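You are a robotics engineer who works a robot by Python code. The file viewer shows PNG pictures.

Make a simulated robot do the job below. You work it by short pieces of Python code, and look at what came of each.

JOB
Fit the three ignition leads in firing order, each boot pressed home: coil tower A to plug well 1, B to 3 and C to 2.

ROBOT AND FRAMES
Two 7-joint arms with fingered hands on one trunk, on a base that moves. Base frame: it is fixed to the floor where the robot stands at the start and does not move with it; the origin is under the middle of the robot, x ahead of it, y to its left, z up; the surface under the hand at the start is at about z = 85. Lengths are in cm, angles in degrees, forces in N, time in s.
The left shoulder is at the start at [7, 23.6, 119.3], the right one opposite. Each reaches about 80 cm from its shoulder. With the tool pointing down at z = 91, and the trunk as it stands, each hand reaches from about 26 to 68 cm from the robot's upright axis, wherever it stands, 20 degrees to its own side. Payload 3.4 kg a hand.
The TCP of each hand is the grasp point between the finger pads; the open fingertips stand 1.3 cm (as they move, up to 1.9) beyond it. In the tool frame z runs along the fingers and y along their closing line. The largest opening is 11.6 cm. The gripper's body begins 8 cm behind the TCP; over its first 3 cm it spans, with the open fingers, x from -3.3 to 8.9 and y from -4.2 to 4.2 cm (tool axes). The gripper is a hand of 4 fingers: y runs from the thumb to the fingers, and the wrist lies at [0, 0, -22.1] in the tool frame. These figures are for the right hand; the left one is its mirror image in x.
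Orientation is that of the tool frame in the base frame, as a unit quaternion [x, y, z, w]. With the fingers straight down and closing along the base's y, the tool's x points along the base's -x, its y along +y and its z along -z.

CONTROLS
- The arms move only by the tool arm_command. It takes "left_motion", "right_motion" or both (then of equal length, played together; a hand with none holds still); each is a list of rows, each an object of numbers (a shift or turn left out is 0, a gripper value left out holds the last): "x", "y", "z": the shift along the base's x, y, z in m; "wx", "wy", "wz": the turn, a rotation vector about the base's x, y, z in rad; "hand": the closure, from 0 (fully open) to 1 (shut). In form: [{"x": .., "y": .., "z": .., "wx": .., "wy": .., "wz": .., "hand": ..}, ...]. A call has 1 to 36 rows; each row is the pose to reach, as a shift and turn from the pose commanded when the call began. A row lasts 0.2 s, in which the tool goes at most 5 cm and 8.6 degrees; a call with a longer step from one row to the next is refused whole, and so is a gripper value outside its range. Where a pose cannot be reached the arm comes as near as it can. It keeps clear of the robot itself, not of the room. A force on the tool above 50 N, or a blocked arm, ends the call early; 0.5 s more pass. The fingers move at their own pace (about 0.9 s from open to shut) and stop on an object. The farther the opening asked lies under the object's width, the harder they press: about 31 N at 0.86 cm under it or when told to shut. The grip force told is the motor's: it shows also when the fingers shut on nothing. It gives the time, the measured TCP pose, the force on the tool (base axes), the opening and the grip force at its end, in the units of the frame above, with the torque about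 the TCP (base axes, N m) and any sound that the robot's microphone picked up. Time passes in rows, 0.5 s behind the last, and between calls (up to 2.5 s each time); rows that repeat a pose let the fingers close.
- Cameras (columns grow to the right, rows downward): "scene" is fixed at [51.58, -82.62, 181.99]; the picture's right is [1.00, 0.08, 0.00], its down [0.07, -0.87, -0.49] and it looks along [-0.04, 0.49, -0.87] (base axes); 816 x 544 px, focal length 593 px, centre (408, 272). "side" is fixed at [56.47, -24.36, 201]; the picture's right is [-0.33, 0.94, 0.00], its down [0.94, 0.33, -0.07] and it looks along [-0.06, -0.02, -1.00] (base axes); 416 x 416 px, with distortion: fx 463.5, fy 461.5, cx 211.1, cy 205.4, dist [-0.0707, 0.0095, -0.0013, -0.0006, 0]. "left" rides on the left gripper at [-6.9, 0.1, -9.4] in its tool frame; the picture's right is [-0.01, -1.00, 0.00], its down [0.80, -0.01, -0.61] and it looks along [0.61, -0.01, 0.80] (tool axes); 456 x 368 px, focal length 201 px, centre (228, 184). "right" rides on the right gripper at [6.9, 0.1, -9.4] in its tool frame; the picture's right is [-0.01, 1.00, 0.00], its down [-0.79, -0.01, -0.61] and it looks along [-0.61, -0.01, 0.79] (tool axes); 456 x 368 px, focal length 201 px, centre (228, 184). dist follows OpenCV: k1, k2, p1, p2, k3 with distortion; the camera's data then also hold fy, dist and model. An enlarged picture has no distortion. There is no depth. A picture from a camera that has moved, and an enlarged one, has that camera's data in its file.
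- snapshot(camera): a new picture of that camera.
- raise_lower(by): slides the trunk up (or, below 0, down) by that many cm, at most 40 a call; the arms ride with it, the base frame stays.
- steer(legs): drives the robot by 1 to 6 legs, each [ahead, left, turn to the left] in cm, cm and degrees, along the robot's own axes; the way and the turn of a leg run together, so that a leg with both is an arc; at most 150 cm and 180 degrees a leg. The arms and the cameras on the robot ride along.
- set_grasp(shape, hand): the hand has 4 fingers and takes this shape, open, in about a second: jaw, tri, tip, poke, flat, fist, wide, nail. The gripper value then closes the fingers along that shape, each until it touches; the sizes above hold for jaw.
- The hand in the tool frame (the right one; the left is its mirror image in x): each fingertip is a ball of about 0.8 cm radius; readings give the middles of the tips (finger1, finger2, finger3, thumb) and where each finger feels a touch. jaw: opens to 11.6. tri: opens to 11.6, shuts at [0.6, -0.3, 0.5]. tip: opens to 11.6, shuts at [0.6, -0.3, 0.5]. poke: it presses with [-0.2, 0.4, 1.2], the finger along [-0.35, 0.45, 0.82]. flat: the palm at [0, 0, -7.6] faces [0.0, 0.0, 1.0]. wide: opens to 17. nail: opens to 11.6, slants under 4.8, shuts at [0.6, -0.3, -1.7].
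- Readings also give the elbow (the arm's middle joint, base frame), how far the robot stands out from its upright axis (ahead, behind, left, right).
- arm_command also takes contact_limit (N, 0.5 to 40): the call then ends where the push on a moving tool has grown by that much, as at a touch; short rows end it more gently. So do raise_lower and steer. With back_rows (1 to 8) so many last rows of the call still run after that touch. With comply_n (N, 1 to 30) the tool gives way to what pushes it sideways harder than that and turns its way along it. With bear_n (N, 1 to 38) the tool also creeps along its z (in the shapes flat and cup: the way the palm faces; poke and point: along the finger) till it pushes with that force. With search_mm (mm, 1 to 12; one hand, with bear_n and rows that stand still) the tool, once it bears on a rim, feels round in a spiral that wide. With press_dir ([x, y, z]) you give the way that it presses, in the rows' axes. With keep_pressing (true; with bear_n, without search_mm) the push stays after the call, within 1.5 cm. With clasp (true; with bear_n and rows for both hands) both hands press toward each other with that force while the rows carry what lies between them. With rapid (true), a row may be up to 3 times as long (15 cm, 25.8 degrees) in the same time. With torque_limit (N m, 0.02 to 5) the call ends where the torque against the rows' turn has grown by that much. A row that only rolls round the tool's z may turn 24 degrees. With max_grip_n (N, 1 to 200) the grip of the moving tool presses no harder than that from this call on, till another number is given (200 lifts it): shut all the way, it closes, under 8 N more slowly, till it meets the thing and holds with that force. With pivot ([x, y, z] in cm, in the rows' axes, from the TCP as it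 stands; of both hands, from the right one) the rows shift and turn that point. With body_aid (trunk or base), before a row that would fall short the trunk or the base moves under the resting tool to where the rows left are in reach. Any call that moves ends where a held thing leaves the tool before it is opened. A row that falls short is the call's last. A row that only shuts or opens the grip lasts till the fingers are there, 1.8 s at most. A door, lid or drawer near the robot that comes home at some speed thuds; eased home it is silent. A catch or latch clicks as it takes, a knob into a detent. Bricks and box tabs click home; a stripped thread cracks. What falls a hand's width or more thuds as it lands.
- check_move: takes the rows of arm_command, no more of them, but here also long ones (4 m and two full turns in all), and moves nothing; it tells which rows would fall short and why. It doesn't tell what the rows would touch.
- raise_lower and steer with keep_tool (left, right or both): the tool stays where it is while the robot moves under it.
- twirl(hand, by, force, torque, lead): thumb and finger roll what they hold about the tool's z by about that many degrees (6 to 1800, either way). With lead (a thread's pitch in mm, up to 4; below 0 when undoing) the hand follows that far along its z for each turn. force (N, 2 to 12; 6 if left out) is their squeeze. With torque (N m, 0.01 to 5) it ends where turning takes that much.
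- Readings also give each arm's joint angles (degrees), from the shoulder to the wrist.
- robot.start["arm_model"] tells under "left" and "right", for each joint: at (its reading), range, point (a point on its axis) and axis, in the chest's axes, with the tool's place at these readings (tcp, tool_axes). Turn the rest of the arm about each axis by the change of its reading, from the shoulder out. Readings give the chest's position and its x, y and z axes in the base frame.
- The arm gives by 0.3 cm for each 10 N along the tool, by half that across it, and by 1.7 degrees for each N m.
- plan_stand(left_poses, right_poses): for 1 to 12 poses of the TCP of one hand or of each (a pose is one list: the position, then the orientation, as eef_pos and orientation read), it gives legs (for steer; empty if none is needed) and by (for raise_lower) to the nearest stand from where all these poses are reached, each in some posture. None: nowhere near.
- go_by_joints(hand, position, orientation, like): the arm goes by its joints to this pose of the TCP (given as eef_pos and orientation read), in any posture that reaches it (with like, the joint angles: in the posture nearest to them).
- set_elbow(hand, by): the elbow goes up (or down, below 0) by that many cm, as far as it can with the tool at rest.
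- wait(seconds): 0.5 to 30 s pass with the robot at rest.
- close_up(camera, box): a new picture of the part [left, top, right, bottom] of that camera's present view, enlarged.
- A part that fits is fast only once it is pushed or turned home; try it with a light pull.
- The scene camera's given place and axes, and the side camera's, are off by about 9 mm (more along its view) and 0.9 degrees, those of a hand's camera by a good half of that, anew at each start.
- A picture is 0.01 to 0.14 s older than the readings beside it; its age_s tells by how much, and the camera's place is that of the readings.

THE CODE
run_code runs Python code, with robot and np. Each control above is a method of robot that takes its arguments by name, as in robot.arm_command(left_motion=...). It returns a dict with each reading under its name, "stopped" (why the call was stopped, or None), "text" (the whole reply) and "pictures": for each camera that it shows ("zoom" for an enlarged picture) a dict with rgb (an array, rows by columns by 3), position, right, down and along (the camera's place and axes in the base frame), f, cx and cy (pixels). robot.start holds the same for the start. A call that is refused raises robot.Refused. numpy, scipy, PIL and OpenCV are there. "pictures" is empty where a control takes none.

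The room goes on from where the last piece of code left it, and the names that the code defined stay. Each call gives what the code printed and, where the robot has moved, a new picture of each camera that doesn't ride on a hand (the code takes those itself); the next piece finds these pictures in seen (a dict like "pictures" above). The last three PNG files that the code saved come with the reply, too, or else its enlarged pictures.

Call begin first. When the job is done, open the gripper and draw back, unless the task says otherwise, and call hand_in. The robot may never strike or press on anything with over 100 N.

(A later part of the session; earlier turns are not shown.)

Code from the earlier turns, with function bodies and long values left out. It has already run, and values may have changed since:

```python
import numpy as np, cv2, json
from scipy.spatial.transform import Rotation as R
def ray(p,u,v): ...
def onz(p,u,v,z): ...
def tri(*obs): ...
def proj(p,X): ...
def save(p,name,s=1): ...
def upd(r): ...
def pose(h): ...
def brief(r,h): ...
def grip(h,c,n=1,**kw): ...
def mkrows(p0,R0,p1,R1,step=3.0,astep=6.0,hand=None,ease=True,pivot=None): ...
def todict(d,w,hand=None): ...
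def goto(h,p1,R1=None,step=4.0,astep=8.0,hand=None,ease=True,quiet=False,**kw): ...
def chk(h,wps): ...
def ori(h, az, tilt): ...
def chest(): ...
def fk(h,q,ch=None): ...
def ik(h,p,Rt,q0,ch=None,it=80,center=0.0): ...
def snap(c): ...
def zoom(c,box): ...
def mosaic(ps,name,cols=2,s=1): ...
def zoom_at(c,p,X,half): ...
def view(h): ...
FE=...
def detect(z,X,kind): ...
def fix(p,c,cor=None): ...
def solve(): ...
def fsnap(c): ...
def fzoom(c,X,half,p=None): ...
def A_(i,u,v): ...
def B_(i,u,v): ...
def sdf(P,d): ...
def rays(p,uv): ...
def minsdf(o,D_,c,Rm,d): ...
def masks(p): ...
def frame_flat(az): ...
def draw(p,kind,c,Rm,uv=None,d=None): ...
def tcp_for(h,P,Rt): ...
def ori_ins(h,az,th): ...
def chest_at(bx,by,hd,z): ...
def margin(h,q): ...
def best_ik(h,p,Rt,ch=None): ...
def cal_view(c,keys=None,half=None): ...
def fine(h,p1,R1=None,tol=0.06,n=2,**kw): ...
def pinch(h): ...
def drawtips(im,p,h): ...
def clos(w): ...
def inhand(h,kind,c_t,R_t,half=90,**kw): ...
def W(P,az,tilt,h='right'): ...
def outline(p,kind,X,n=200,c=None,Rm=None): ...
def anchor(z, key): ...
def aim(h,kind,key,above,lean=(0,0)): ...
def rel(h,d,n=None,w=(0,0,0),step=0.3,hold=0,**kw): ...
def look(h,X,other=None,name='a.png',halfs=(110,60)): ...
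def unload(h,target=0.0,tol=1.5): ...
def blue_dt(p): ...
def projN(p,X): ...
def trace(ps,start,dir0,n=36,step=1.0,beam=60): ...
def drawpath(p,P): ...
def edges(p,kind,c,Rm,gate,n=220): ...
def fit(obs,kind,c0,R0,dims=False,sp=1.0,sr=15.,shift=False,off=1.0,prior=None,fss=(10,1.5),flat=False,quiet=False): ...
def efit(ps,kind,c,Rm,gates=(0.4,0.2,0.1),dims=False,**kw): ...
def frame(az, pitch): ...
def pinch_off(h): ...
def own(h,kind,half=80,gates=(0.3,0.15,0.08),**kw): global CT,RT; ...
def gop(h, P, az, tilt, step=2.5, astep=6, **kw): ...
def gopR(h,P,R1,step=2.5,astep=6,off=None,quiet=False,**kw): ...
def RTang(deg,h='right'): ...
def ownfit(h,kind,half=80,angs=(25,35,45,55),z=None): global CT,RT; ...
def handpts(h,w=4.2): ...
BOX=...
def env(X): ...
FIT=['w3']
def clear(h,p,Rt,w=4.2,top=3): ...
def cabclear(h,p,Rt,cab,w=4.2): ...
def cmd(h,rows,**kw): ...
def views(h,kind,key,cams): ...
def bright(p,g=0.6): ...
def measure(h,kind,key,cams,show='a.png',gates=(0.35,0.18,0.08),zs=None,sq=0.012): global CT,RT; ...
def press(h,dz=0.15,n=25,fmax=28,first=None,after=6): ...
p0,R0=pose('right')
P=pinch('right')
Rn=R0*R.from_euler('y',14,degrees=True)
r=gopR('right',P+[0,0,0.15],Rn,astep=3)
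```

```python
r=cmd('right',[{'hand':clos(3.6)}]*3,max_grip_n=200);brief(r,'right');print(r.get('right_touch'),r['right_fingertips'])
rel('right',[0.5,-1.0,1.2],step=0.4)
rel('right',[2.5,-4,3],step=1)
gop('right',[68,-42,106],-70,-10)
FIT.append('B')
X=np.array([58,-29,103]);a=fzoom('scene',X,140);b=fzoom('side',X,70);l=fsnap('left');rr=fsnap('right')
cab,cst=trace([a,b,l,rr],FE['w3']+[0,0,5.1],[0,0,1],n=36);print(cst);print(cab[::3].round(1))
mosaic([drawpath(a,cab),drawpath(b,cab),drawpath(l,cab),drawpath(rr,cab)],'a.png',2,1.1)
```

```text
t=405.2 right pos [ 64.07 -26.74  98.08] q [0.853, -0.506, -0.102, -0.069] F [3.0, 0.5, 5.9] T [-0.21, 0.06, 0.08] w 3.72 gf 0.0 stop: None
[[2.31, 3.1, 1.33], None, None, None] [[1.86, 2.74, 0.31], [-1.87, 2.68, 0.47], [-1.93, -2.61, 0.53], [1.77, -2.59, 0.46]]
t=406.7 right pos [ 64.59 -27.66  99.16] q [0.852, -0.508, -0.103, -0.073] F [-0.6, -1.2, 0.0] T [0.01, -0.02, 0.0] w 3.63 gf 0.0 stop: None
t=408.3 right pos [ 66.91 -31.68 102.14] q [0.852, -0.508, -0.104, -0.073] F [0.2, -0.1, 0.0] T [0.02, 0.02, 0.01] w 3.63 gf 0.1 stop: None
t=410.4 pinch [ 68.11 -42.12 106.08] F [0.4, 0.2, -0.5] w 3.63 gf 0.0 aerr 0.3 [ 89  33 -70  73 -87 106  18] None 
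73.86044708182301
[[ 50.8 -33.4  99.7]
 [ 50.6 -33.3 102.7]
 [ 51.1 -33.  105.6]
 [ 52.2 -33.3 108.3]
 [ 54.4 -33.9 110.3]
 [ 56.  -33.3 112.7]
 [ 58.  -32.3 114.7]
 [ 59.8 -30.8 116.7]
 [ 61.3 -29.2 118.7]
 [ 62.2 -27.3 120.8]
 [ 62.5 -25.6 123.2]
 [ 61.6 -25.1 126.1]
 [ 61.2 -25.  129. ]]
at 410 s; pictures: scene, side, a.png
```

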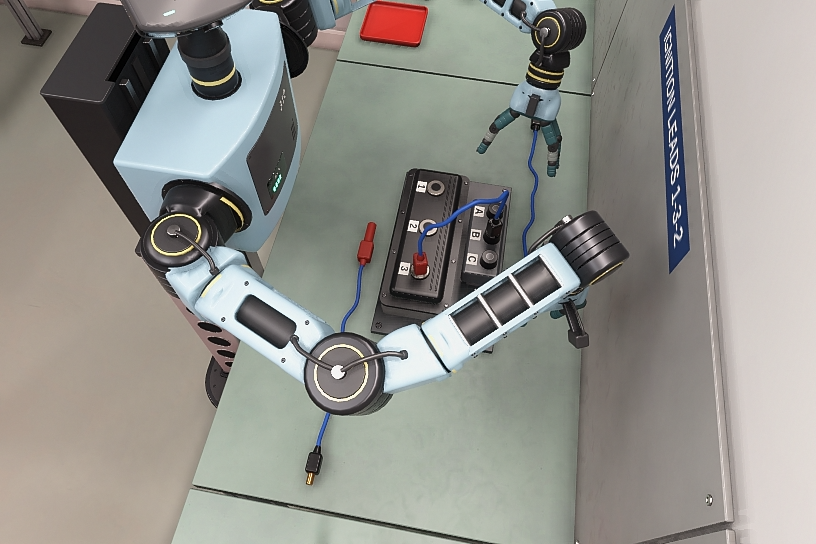

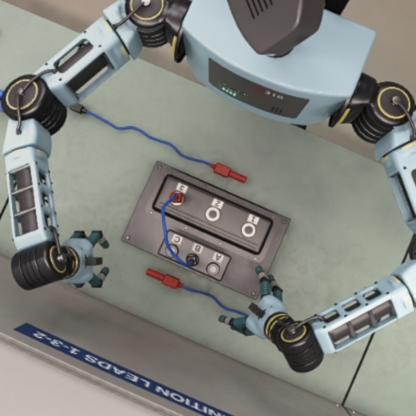

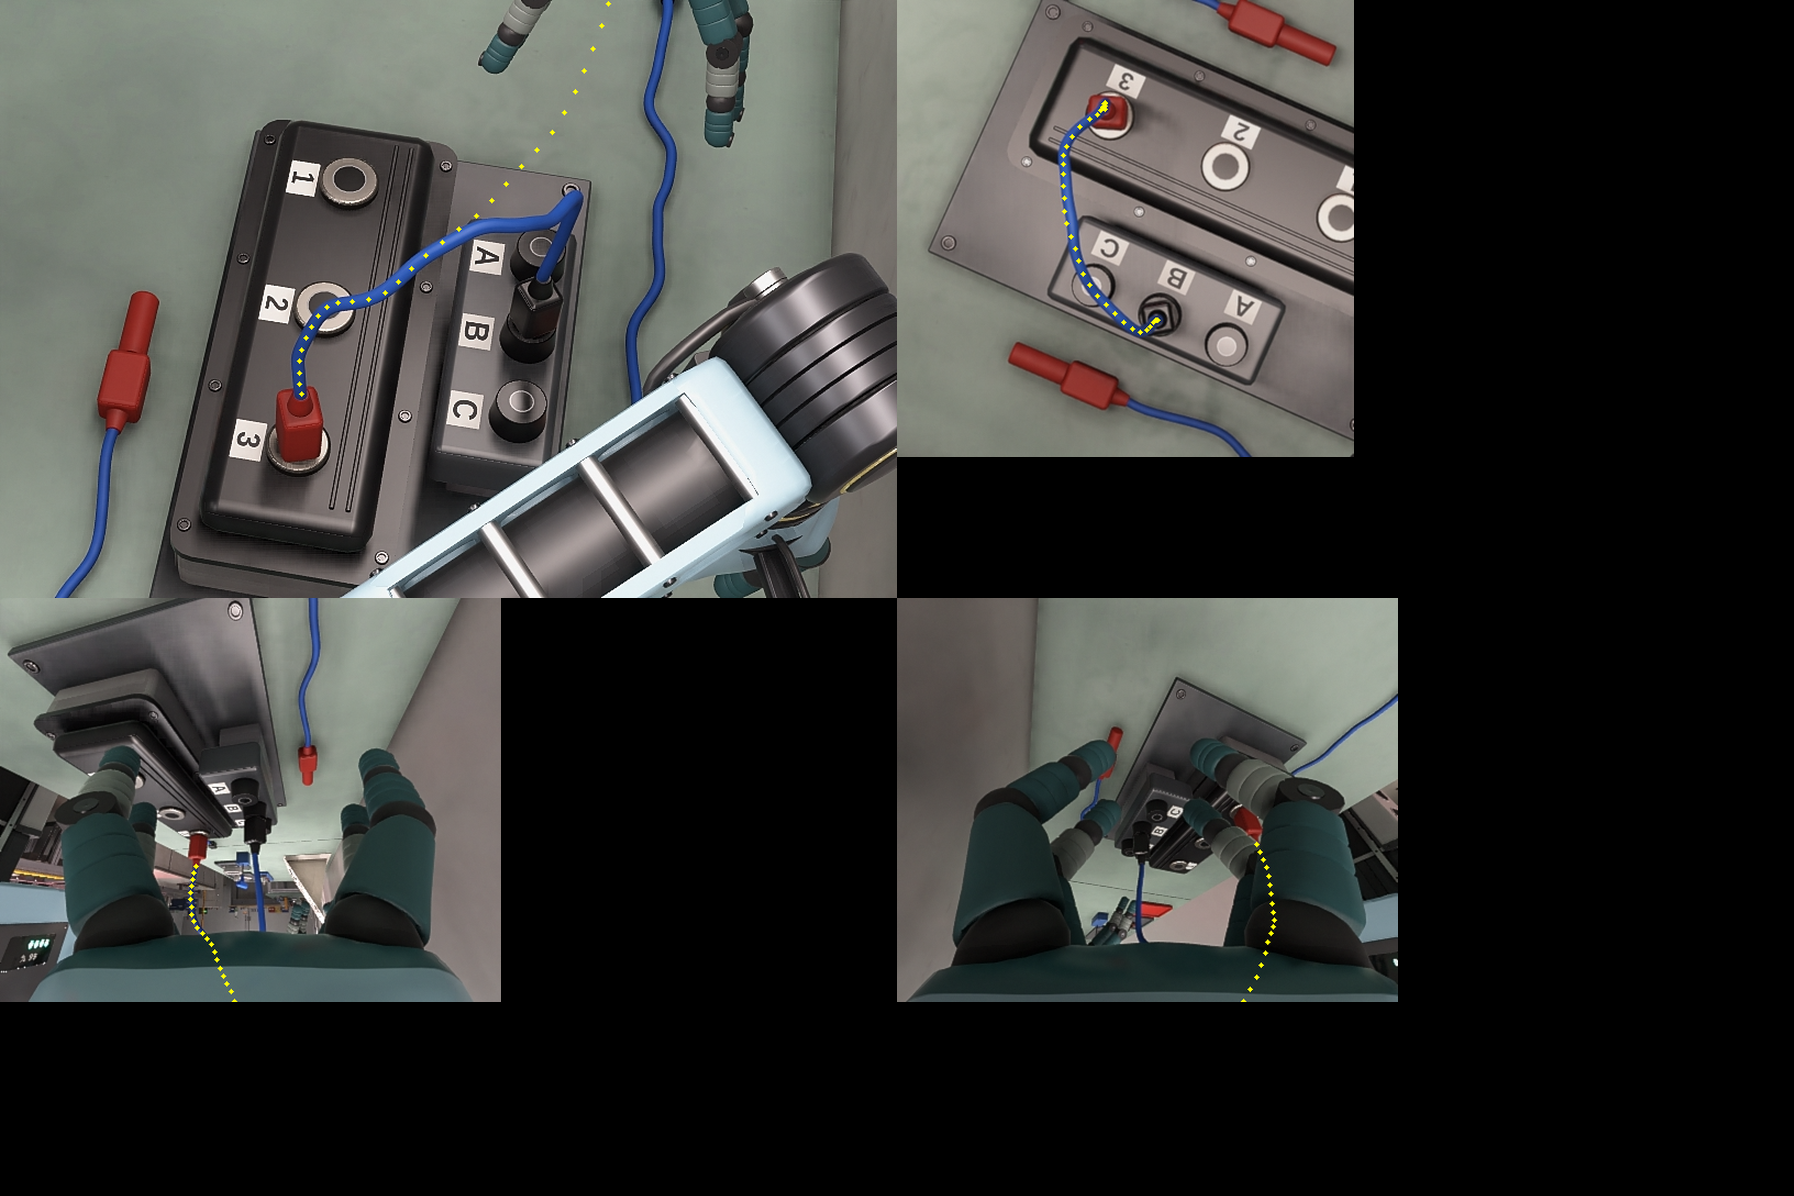

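```python
cab,cst=trace([a,b],FE['w3']+[0,0,5.1],[0,0,1],n=37);print(cst);print(cab[::3].round(1));ARCH=cab
# knuckle extent from the hand camera (pair at tool x=+1.9)
pp,Rr=pose('right');p=fsnap('right')
def on_tool_x(p,u,v,x):
    o,d=ray(p,u,v);o=Rr.inv().apply(o-pp);d=Rr.inv().apply(d);return o+d*(x-o[0])/d[0]
m=masks(p);save(p,'b.png',2)
for u,v in [(66,190),(55,260),(405,190),(425,270)]:print(on_tool_x(p,u,v,1.9))
mosaic([drawpath(a,cab),drawpath(b,cab)],'a.png',2,1.1)
```

```text
1.5229671427628375
[[ 50.8 -33.4  99.7]
 [ 50.6 -33.3 102.7]
 [ 51.1 -33.  105.6]
 [ 52.3 -33.3 108.3]
 [ 54.1 -34.  110.5]
 [ 56.  -33.3 112.7]
 [ 58.4 -31.9 113.8]
 [ 60.7 -30.7 112.5]
 [ 62.3 -28.8 110.8]
 [ 63.4 -26.7 108.9]
 [ 63.4 -25.4 106.4]
 [ 63.2 -25.4 103.4]
 [ 63.1 -25.2 100.4]]
[ 1.9  -6.46 -3.37]
[ 1.9  -4.84 -6.31]
[ 1.9   6.25 -3.52]
[ 1.9   4.59 -6.63]
at 410 s; pictures: b.png, a.png
```

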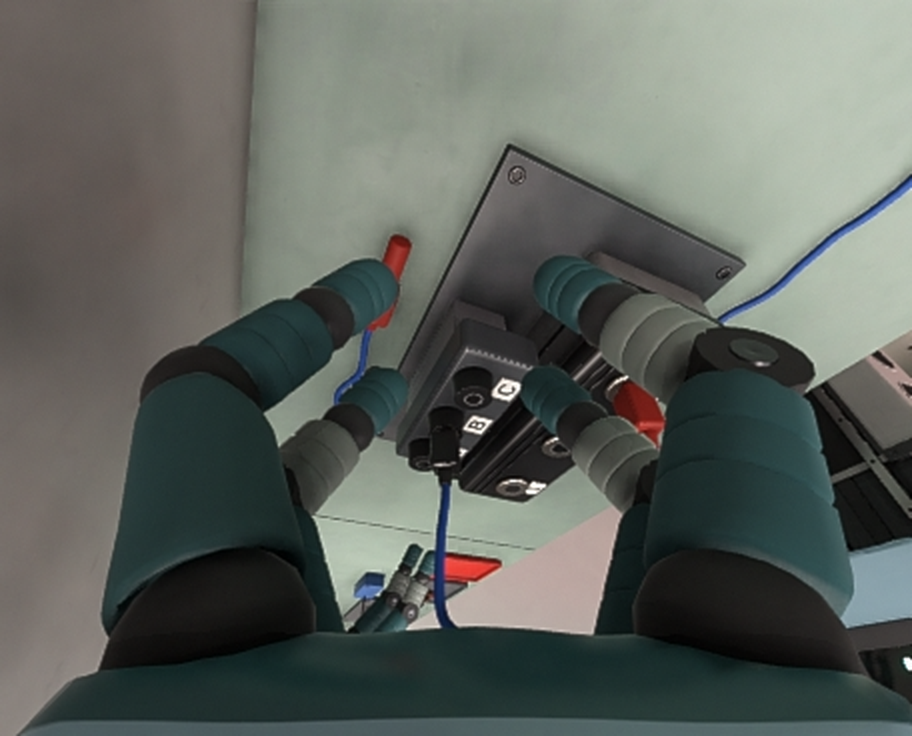

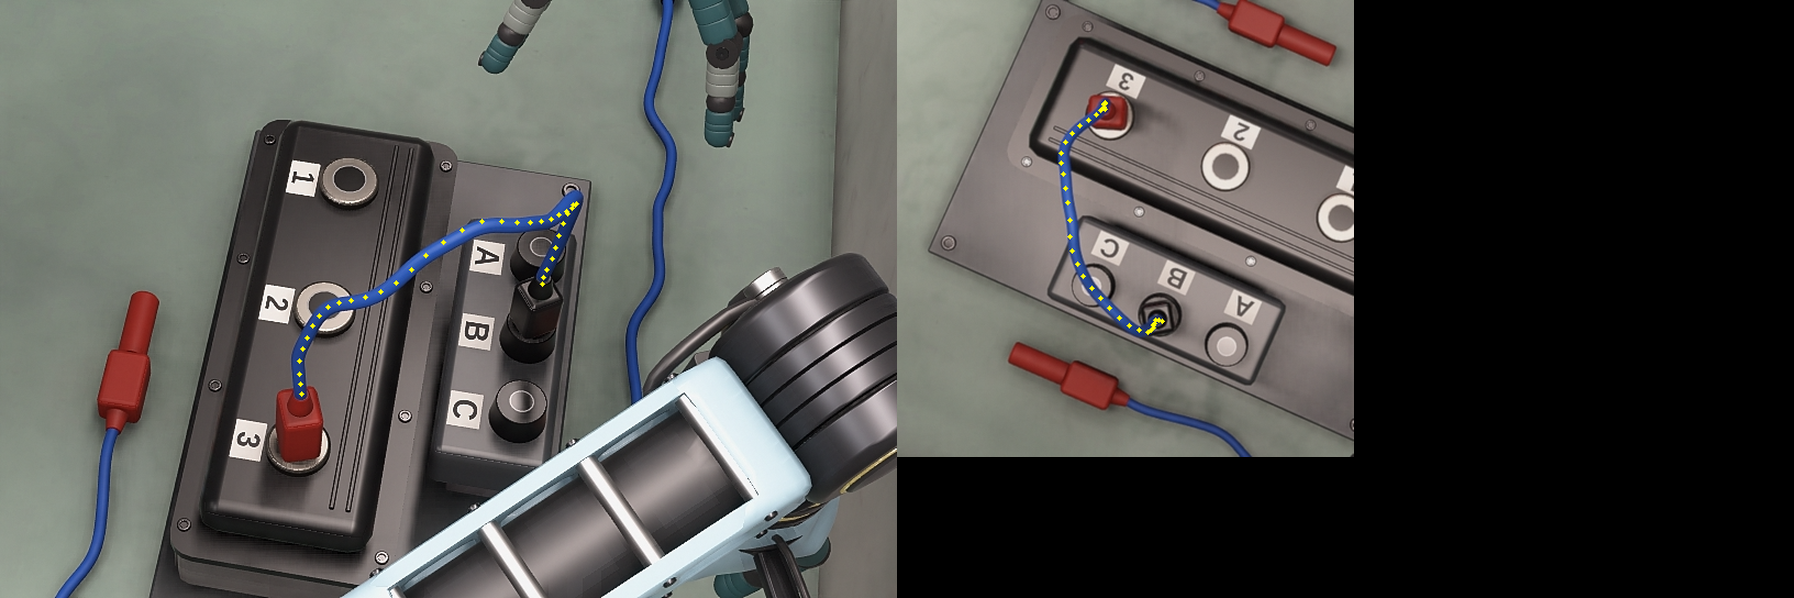

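```python
_hp=handpts
def handpts(h,w=4.2):
    P_,r_,n_=_hp(h,w);P_=P_.copy()
    for i,n in enumerate(n_):
        if n=='kn':P_[i,1]=np.sign(P_[i,1])*min(4.45+w/5,6.2)
    return P_,r_,n_
print(tri((a,184/1.1,524/1.1),(b,(1087-897)/1.1,27/1.1)),tri((a,215/1.1,385/1.1),(b,(1199-897)/1.1,76/1.1)))
goto('left',[62,4,110],ori('left',80,0))
gop('right',[62,-58,106],-95,0)
r=upd(robot.steer(legs=[[-13,4,0]],contact_limit=10));print(r['stopped'],r['robot x, y, heading'],r['chest position'])
P=np.array([36.8,-66,86.05])
gop('right',P+[0,-2,9],-94,8,hand=clos(4.2))
z=fzoom('right',P,55)
c,Rm,d,ob=efit([z],'blk',np.array([36.8,-66,86.02]),frame_flat(-94),gates=(0.4,0.2,0.08),flat=True);azp=np.degrees(np.arctan2(Rm[1,2],Rm[0,2]));print(c,azp)
mosaic([draw(z,'blk',c,Rm,ob[0][1]),fsnap('right')],'a.png',2,1.7)
```

```text
(array([ 45.07, -37.43,  91.66]), [0.02, 0.02]) (array([ 45.79, -28.46,  91.65]), [0.01, 0.01])
t=412.4 left pos [ 62.11   3.91 110.03] q [-0.643, 0.766, -0.001, 0.0] F [-0.9, 0.3, 0.2] T [0.03, -0.02, -0.01] w 11.59 gf 0.0 stop: None
   err [ 0.11 -0.09  0.03] 0.1 deg joints [116.7, 64.4, -97.0, 102.8, -74.9, 103.8, 33.7]
t=414.9 pinch [ 61.89 -57.9  105.84] F [-0.1, -0.1, 0.6] w 3.63 gf 0.1 aerr 0.5 [ 94  62 -76  94 -87 106  33] None 
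None [2.27, -18.34, -4.1] [2.73, -18.47, 117.85]
t=422.2 pinch [ 36.81 -68.09  94.97] F [-0.2, -0.2, -0.5] w 4.2 gf 0.0 aerr 0.4 [ 80  96 -82 112 -97  90  16] None 
  fit: med |e| 0.016 cm, inliers 1.00 
[ 36.96 -65.9   86.02] -94.63982463839487
at 422 s; pictures: scene, side, a.png
```

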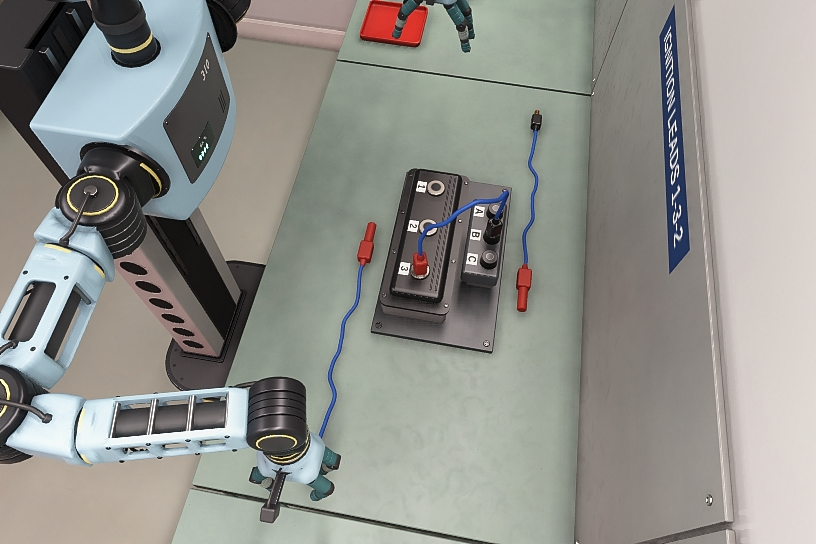

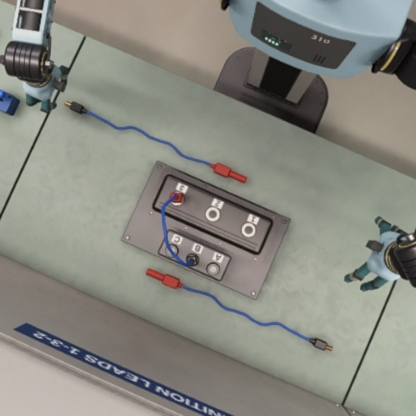

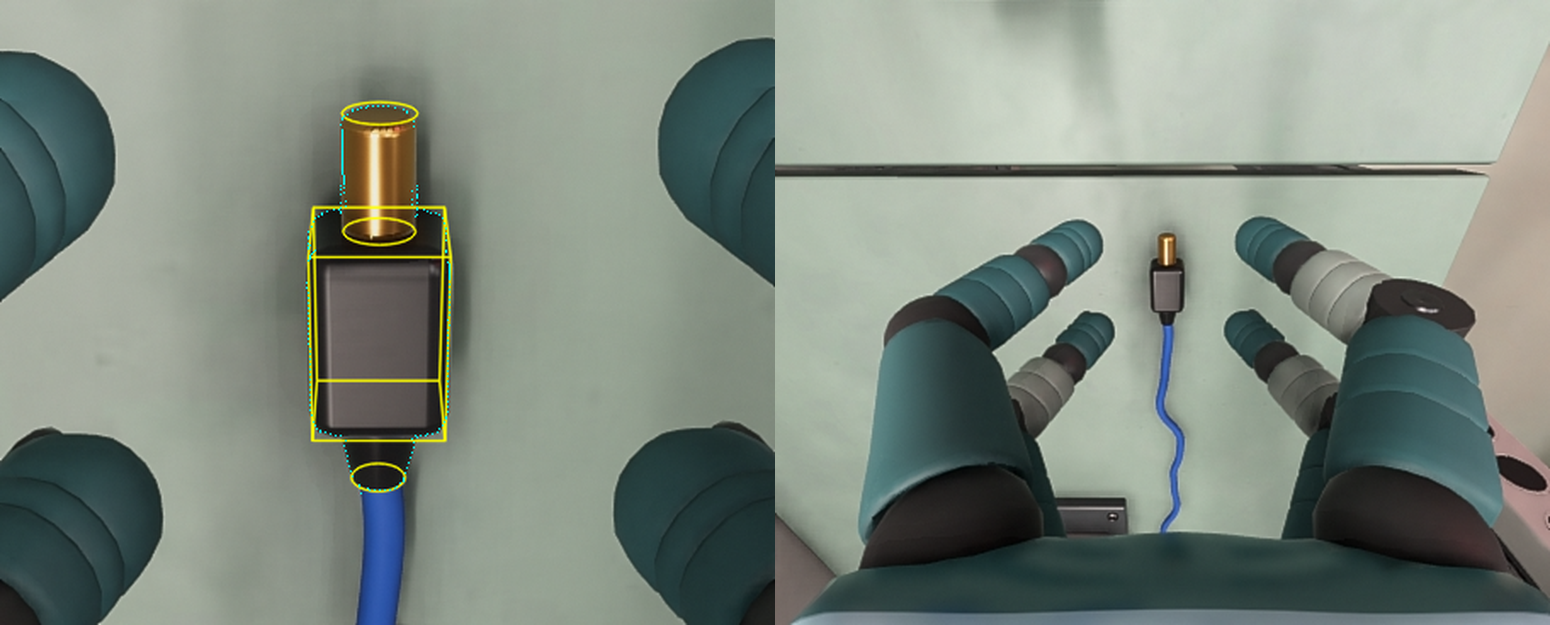

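```python
BOX['cover']=([-6.9,-14.9,85],[6.0,14.9,91.8])
def pick_top(h,c,azp,t=12,hand_w=4.0,close=1.35):
    P=c.copy();P[2]=max(P[2],86.08)
    gop(h,P+[0,0,1.5],azp,t,step=2,hand=clos(hand_w))
    gop(h,P,azp,t,step=0.5,contact_limit=4)
    r=cmd(h,[{'hand':clos(w)} for w in (3.2,2.5,2.0,1.6,close,close,close)]);brief(r,h);print(r.get(h+'_touch'),r[h+'_fingertips'])
pick_top('right',c,azp)
rel('right',[0,0,0.8],step=0.4)
gop('right',[28,-65,86.9],-104,12,step=1.5)
gop('right',[24,-68.6,86.9],-108,12,step=1)
mosaic([fzoom('side',np.array([36,-35,86]),80),fsnap('right')],'a.png',2,1.7)
```

```text
t=423.8 pinch [ 36.94 -65.8   87.61] F [-0.1, 0.2, -0.3] w 3.95 gf 0.1 aerr 0.4 [  73   91  -87  114 -107   82   26] None 
t=425.2 pinch [ 37.05 -65.91  86.1 ] F [0.6, -0.6, -0.3] w 3.95 gf 0.0 aerr 0.3 [  71   90  -88  114 -108   79   27] None 
t=427.4 right pos [ 36.67 -67.65  86.89] q [-0.673, 0.732, -0.072, -0.079] F [0.4, -1.3, -0.3] T [0.0, 0.04, 0.0] w 1.73 gf 12.8 stop: None
[None, [-1.8, 0.97, 0.24], [-1.83, -1.23, 0.45], None] [[1.93, 0.45, -0.02], [-1.87, 1.46, 0.29], [-1.93, -1.74, 0.36], [1.92, -0.84, 0.11]]
t=428.3 right pos [ 36.68 -67.62  87.58] q [-0.673, 0.732, -0.072, -0.079] F [-0.8, 0.8, -0.7] T [0.0, -0.01, 0.0] w 1.73 gf 13.3 stop: None
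t=431.0 pinch [ 27.85 -65.06  87.  ] F [0.0, 0.1, 0.4] w 1.73 gf 13.0 aerr 0.5 [  72  109  -92  131 -109   78   36] None 
t=433.1 pinch [ 23.97 -68.64  86.8 ] F [0.0, 0.8, -1.5] w 1.73 gf 13.9 aerr 0.3 [  70  118  -94  130 -108   74   30] None
at 433 s; pictures: scene, side, a.png
```

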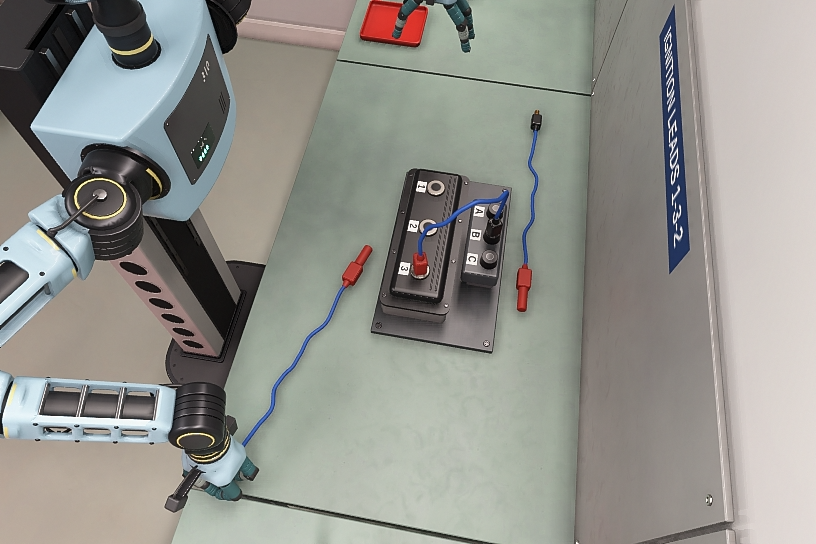

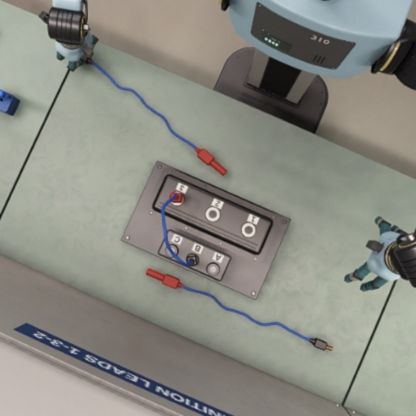

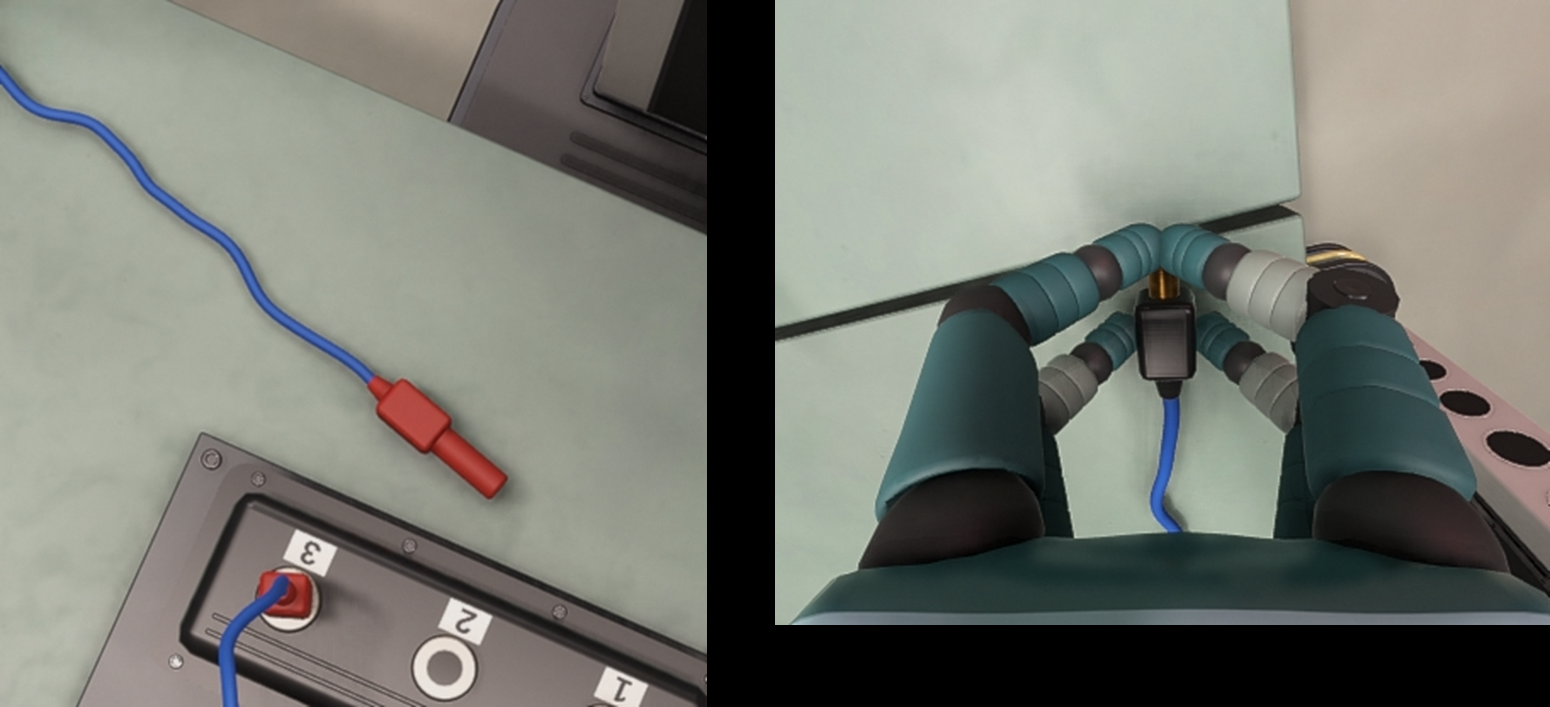

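```python
gop('right',[24,-68.6,86.12],-108,12,step=0.4,contact_limit=3)
grip('right',clos(4.0),3)
gop('right',[25,-68,96],-108,8,step=2)
gop('right',[36,-58,104],-60,0)
zs_=fzoom('side',np.array([38,-29,86]),35);zc_=fzoom('scene',np.array([38,-29,86]),68)
ob=[(p,outline(p,'red',np.array([38,-30,86]))) for p in (zs_,zc_)]
c,Rm,_=fit(ob,'red',np.array([37.8,-31,86.03]),frame_flat(66),flat=True,shift=True);azp=np.degrees(np.arctan2(Rm[1,2],Rm[0,2]));print(c,azp)
for t in(60,65):print(clear('right',*W(c,azp,t),4.0))
w2=FE['w2']
for azi in (150,165,180):
    print(azi,cabclear('right',*W(w2+[0,0,9],azi,-28),ARCH,2),cabclear('right',*W(w2+[0,0,2.3],azi,-28),ARCH,2),clear('right',*W(w2+[0,0,2.3],azi,-28),2))
    wps=[W(c+[-1,-3,8],azp,55),W(c,azp,64),W(c+[0,-2,8],azp+10,45),W([39,-32,100],115,5),W([43,-27,104],azi,-28),W(w2+[0,0,9],azi,-28),W(w2+[0,0,2.3],azi,-28)]
    q=np.array([60,60,-90,115,100,-30,40.])
    for p_,R_ in wps:
        q,ep,ea,pts=ik('right',p_,R_,q,center=0.1);print('  ',q.round(),round(ep,2),round(ea,2),pts[3],pts[5])
```

```text
t=434.3 pinch [ 24.04 -68.64  86.21] F [0.1, 0.5, 0.3] w 1.73 gf 13.2 aerr 0.3 [  70  117  -94  130 -109   73   32] None 
t=438.0 pinch [ 25.05 -67.8   96.01] F [-0.2, 0.6, 0.1] w 3.97 gf 0.1 aerr 0.3 [ 79 121 -81 130 -94  90  24] None 
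t=441.2 pinch [ 35.91 -58.11 103.93] F [-0.1, -0.5, 0.7] w 3.97 gf 0.1 aerr 0.0 [ 82  90 -66 119 -82 104  -4] None 
  fit: med |e| 0.011 cm, inliers 0.96 [ 0.29  0.13 -0.02 -0.25]
[ 38.12 -30.53  86.02] 68.79881400027759
[(-0.1, 'cover', 'kn'), (0.2, 'table', 'tip'), (1.1, 'plate', 'kn')]
[(0.0, 'cover', 'kn'), (0.2, 'table', 'tip'), (0.9, 'plate', 'kn')]
150 (4.9, 'kn', 6) (5.0, 'kn', 1) [(-0.1, 'cover2', 'tip'), (2.4, 'cover', 'tip'), (4.2, 'bootw3', 'kn')]
   [ 53.  88. -74. 138. 109. -28.  45.] 0.0 0.0 [  9.53 -69.98 116.29] [ 31.03 -49.81 108.52]
   [ 15.  72. -52. 126. 116. -21.  19.] 0.0 0.0 [ 10.43 -68.21 108.34] [ 31.29 -48.73  97.62]
   [ 38.  72. -49. 132.  98. -54.  54.] 0.0 0.0 [ 13.97 -68.48 111.02] [ 35.49 -46.9  111.32]
   [ 97.  43. -89. 121. 101. -89.  50.] 0.0 0.0 [ 28.56 -60.48 120.86] [ 39.22 -31.98 122.64]
   [ 120.   18. -104.  121.   90.  -89.   36.] 0.0 0.0 [ 30.97 -50.1  130.88] [ 32.48 -20.68 123.03]
   [ 113.   11. -104.  100.   85.  -88.   23.] 0.0 0.0 [ 33.14 -47.02 127.91] [ 41.05 -18.06 122.62]
   [ 103.   11. -105.  101.   74.  -87.   27.] 0.0 0.0 [ 34.53 -46.94 123.21] [ 41.05 -18.06 115.92]
165 (3.7, 'kn', 7) (3.8, 'kn', 0) [(-0.1, 'cover2', 'tip'), (2.4, 'cover', 'tip'), (3.1, 'bootw3', 'kn')]
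   [ 53.  88. -74. 138. 109. -28.  45.] 0.0 0.0 [  9.53 -69.98 116.29] [ 31.03 -49.81 108.52]
   [ 15.  72. -52. 126. 116. -21.  19.] 0.0 0.0 [ 10.43 -68.21 108.34] [ 31.29 -48.73  97.62]
   [ 38.  72. -49. 132.  98. -54.  54.] 0.0 0.0 [ 13.97 -68.48 111.02] [ 35.49 -46.9  111.32]
   [ 97.  43. -89. 121. 101. -89.  50.] 0.0 0.0 [ 28.56 -60.48 120.86] [ 39.22 -31.98 122.64]
   [ 117.   26. -101.  128.   84.  -86.   23.] 0.0 0.0 [ 30.49 -53.46 129.23] [ 31.2  -23.62 123.03]
   [ 110.   19. -101.  108.   79.  -85.   10.] 0.0 0.0 [ 32.77 -50.39 126.7 ] [ 39.78 -21.   122.62]
   [ 100.   18. -103.  108.   68.  -84.   14.] 0.0 0.0 [ 33.98 -50.33 121.87] [ 39.78 -21.   115.92]
180 (2.7, 'kn', 7) (2.9, 'kn', 0) [(-0.1, 'cover2', 'tip'), (2.2, 'bootw3', 'kn'), (2.4, 'cover', 'tip')]
   [ 53.  88. -74. 138. 109. -28.  45.] 0.0 0.0 [  9.53 -69.98 116.29] [ 31.03 -49.81 108.52]
   [ 15.  72. -52. 126. 116. -21.  19.] 0.0 0.0 [ 10.43 -68.21 108.34] [ 31.29 -48.73  97.62]
   [ 38.  72. -49. 132.  98. -54.  54.] 0.0 0.0 [ 13.97 -68.48 111.02] [ 35.49 -46.9  111.32]
   [ 97.  43. -89. 121. 101. -89.  50.] 0.0 0.0 [ 28.56 -60.48 120.86] [ 39.22 -31.98 122.64]
   [112.  34. -97. 133.  79. -84.   7.] 0.0 0.0 [ 29.61 -57.04 126.62] [ 30.72 -26.79 123.02]
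   [106.  26. -97. 113.  75. -82.  -5.] 0.0 0.0 [ 32.12 -53.73 124.64] [ 39.3  -24.17 122.62]
   [ 95.  26. -98. 114.  63. -80.  -2.] 0.0 0.0 [ 32.95 -53.75 119.69] [ 39.3  -24.17 115.92]
at 441 s; pictures: scene, side, 634_zoom.png, 636_zoom.png
```

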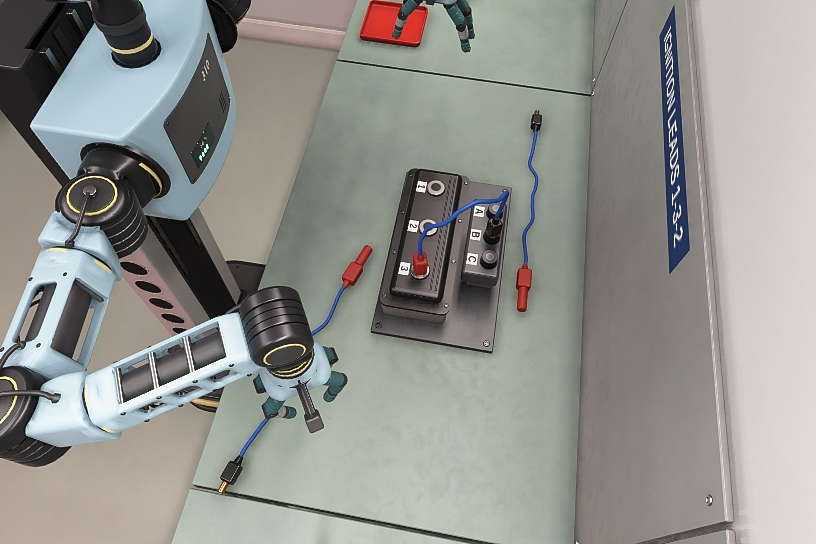

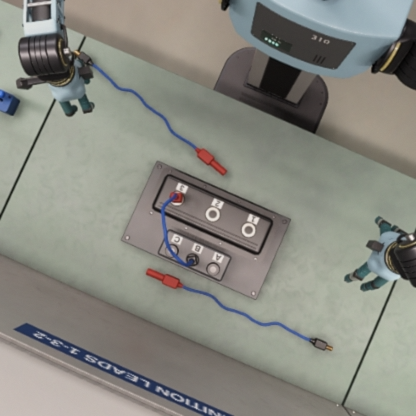

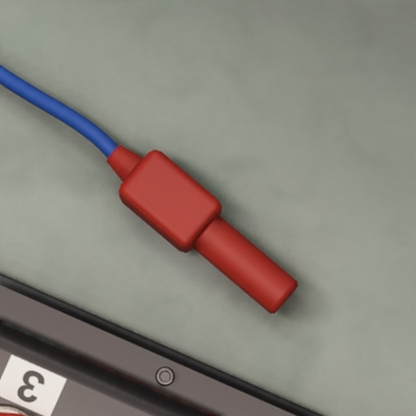

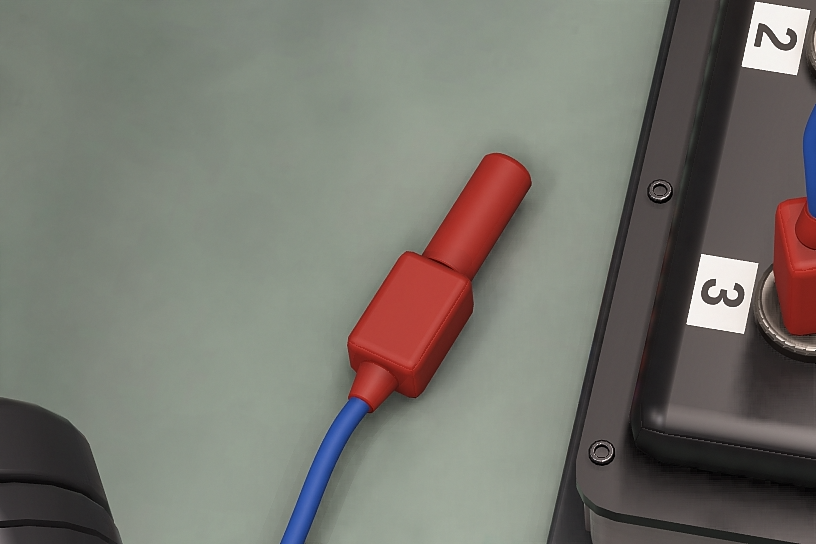

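```python
BOX['cover']=([-6.2,-14.9,85],[6.0,14.9,91.8])
r=upd(robot.steer(legs=[[-1,6,0]],contact_limit=10));print(r['stopped'],r['robot x, y, heading'],r['left_eef_pos'])
gop('right',[36,-50,108],-30,5)
p_,R_=W([36,-44,106],69,25)
q,ep,ea,pts=ik('right',p_,R_,[70,65,-75,125,100,-70,50],center=0.1);print(q,ep)
r=upd(robot.go_by_joints(hand='right',position=p_.tolist(),orientation=R_.as_quat().tolist(),like=q.tolist()));brief(r,'right');print(r['right_joint angles'])
wps=[W(c+[-1.5,-3,7],azp,58),W(c,azp,64),W(c+[-1,-2,8],azp+10,45),W([39,-32,100],115,5),W([43,-27,104],160,-28),W(w2+[0,0,9],160,-28),W(w2+[0,0,2.3],160,-28)]
print(chk('right',wps)['text'])
```

```text
None [1.55, -12.31, -4.1] [48.6, 14.67, 109.95]
t=445.5 pinch [ 35.95 -50.05 107.78] F [0.1, 0.7, -0.1] w 3.97 gf 0.0 aerr 0.4 [ 86  84 -61 120 -82 109 -27] None 
[ 77.    92.76 -58.59 125.92 116.85 -84.46  53.06] 2.929642751054232e-14
t=449.3 right pos [ 36.82 -42.66 107.21] q [0.805, 0.552, 0.178, -0.122] F [-0.6, -0.2, -0.8] T [0.01, -0.03, 0.01] w 4.03 gf 0.1 stop: None
[69.5, 93.1, -51.2, 126.5, 117.0, -83.8, 53.5]
every row is in reach
right fingertips at the last pose, as now bent (base frame): [[49.4, -20.4, 95.1], [52.5, -21.5, 96.9], [50.7, -26.8, 96.8], [47.5, -25.6, 95.0]]
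at 449 s; pictures: scene, side
```

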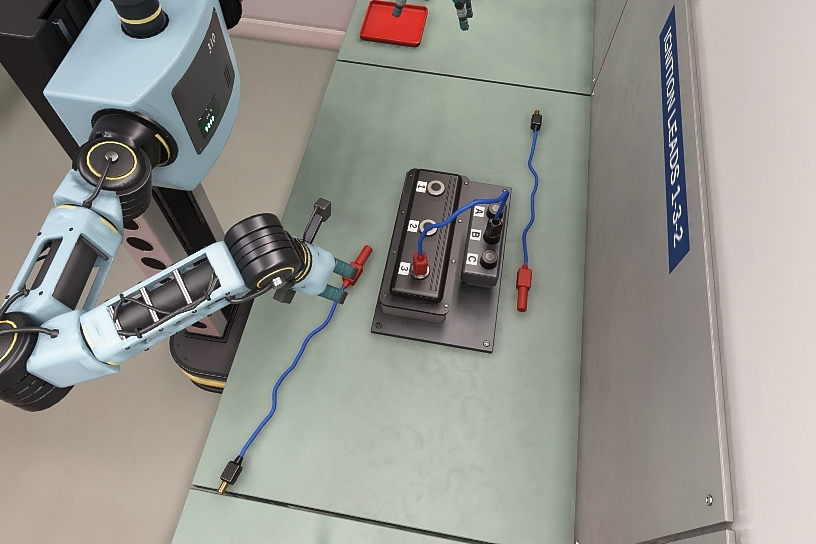

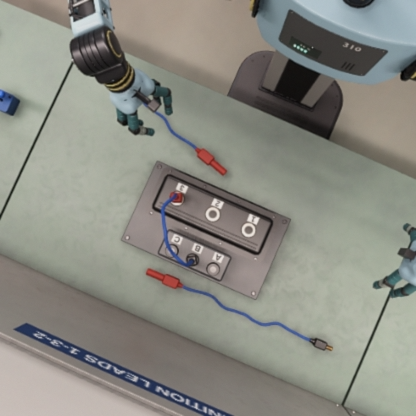

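```python
a_=Rm[:,2]
gop('right',c-2*a_+[-0.5,0,9],azp,55,hand=clos(3.9))
gop('right',c-1.5*a_+[-0.3,0,3],azp,65,step=1.5)
z=fzoom('right',c+2*a_,100)
c,Rm,_=fit([(z,outline(z,'red',c))],'red',c,Rm,flat=True);azp=np.degrees(np.arctan2(Rm[1,2],Rm[0,2]));print(c,azp,clear('right',*W(c-0.45*a_,azp,65),3.9))
mosaic([draw(z,'red',c,Rm),fsnap('right')],'a.png',2,1.7)
```

```text
t=451.8 pinch [ 36.81 -32.29  95.12] F [-0.3, -0.8, -0.9] w 3.97 gf 0.0 aerr 0.2 [ 58  95 -77 135 128 -34  27] None 
t=453.7 pinch [ 37.34 -31.87  88.82] F [0.2, 0.9, -0.4] w 3.97 gf 0.1 aerr 0.3 [ 51  89 -88 125 157 -28 -15] None 
  fit: med |e| 0.016 cm, inliers 0.95 
[ 38.04 -30.52  86.01] 68.73970467315937 [(0.2, 'table', 'tip'), (1.0, 'cover', 'kn'), (1.1, 'plate', 'kn')]
at 454 s; pictures: scene, side, a.png
```

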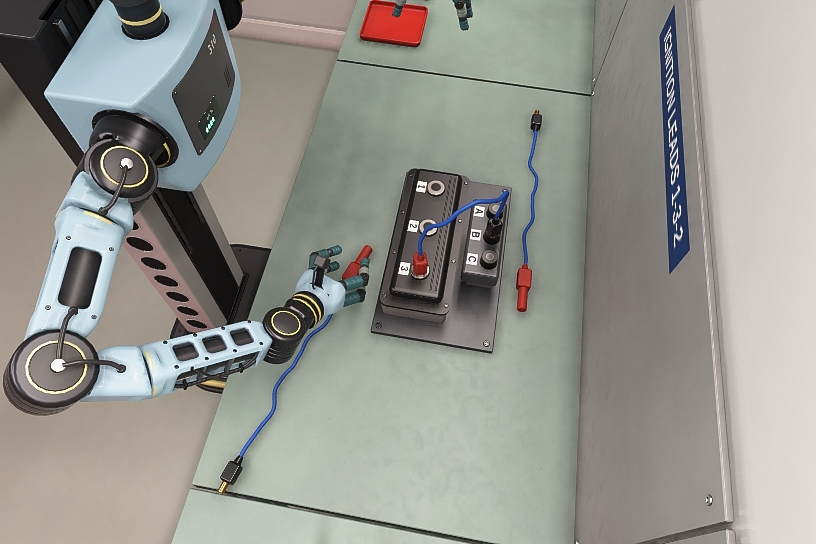

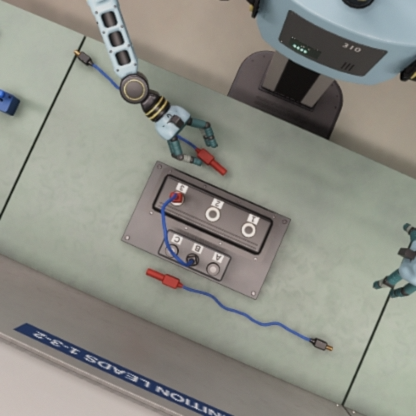

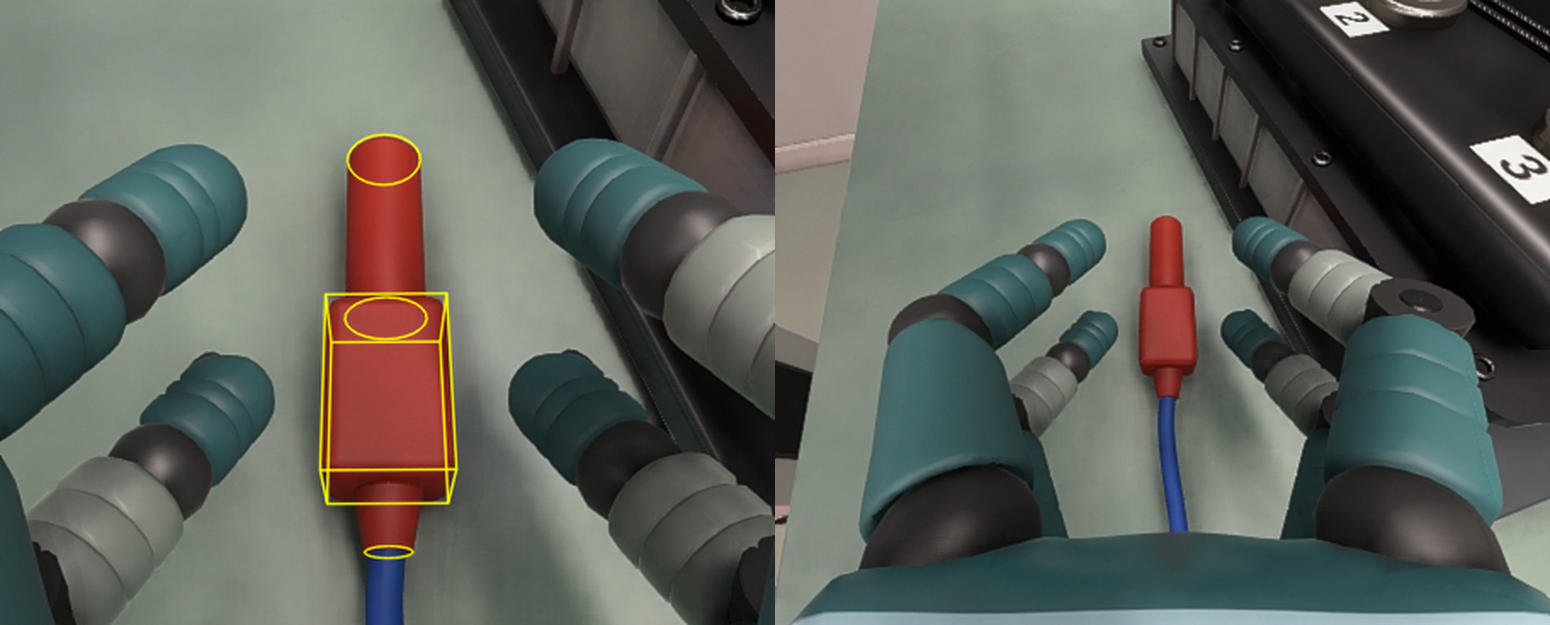

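```python
a_=Rm[:,2];P=c-0.5*a_;P[2]=86.1
gop('right',P+[0,0,1],azp,64,step=1)
r=gop('right',P,azp,64,step=0.3,contact_limit=3)
z=fzoom('right',c+2*a_,100)
c,Rm,_=fit([(z,outline(z,'red',c))],'red',c,Rm,flat=True);pp,Rr=pose('right');print(c,Rr.inv().apply(c-pinch('right')))
ims=[z]
if not r['stopped'] and abs(Rr.inv().apply(c-pinch('right'))[1])<0.35:
    r=cmd('right',[{'hand':clos(w)} for w in (3.2,2.6,2.0,1.4,1.05,1.05,1.05)]);brief(r,'right');print(r['right_touch'])
    pp,Rr=pose('right');CT=Rr.inv().apply(c-pp);RT=Rr.inv().as_matrix()@Rm
    gop('right',pinch('right')+[-1,-0.5,3],azp,60,step=1)
    z,uv,c0,R0=inhand('right','red',CT,RT,half=100);ims.append(draw(z,'red',c0,R0))
mosaic(ims,'a.png',2,1.7)
```

```text
t=455.1 pinch [ 37.88 -31.04  87.13] F [0.6, -0.2, 0.6] w 3.97 gf 0.2 aerr 0.2 [ 50  85 -88 123 155 -26 -14] None 
t=456.7 pinch [ 37.79 -31.07  86.1 ] F [-1.3, 0.4, 0.0] w 3.97 gf 0.1 aerr 0.2 [ 49  84 -88 121 157 -25 -17] None 
  fit: med |e| 0.016 cm, inliers 0.96 
[ 37.91 -30.7   86.  ] [ 0.09 -0.02  0.39]
t=468.2 right pos [ 38.15 -30.73  87.97] q [0.7, 0.478, 0.438, -0.301] F [0.2, -0.4, 0.1] T [0.0, -0.03, 0.01] w 2.2 gf 30.6 stop: None
[None, [-1.93, 1.29, 0.38], [-1.9, -1.35, 0.42], None]
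t=469.7 pinch [ 36.77 -31.44  89.23] F [0.8, 0.1, 0.0] w 2.2 gf 30.9 aerr 0.3 [ 54  90 -87 129 140 -26   4] None
at 470 s; pictures: scene, side, a.png
```

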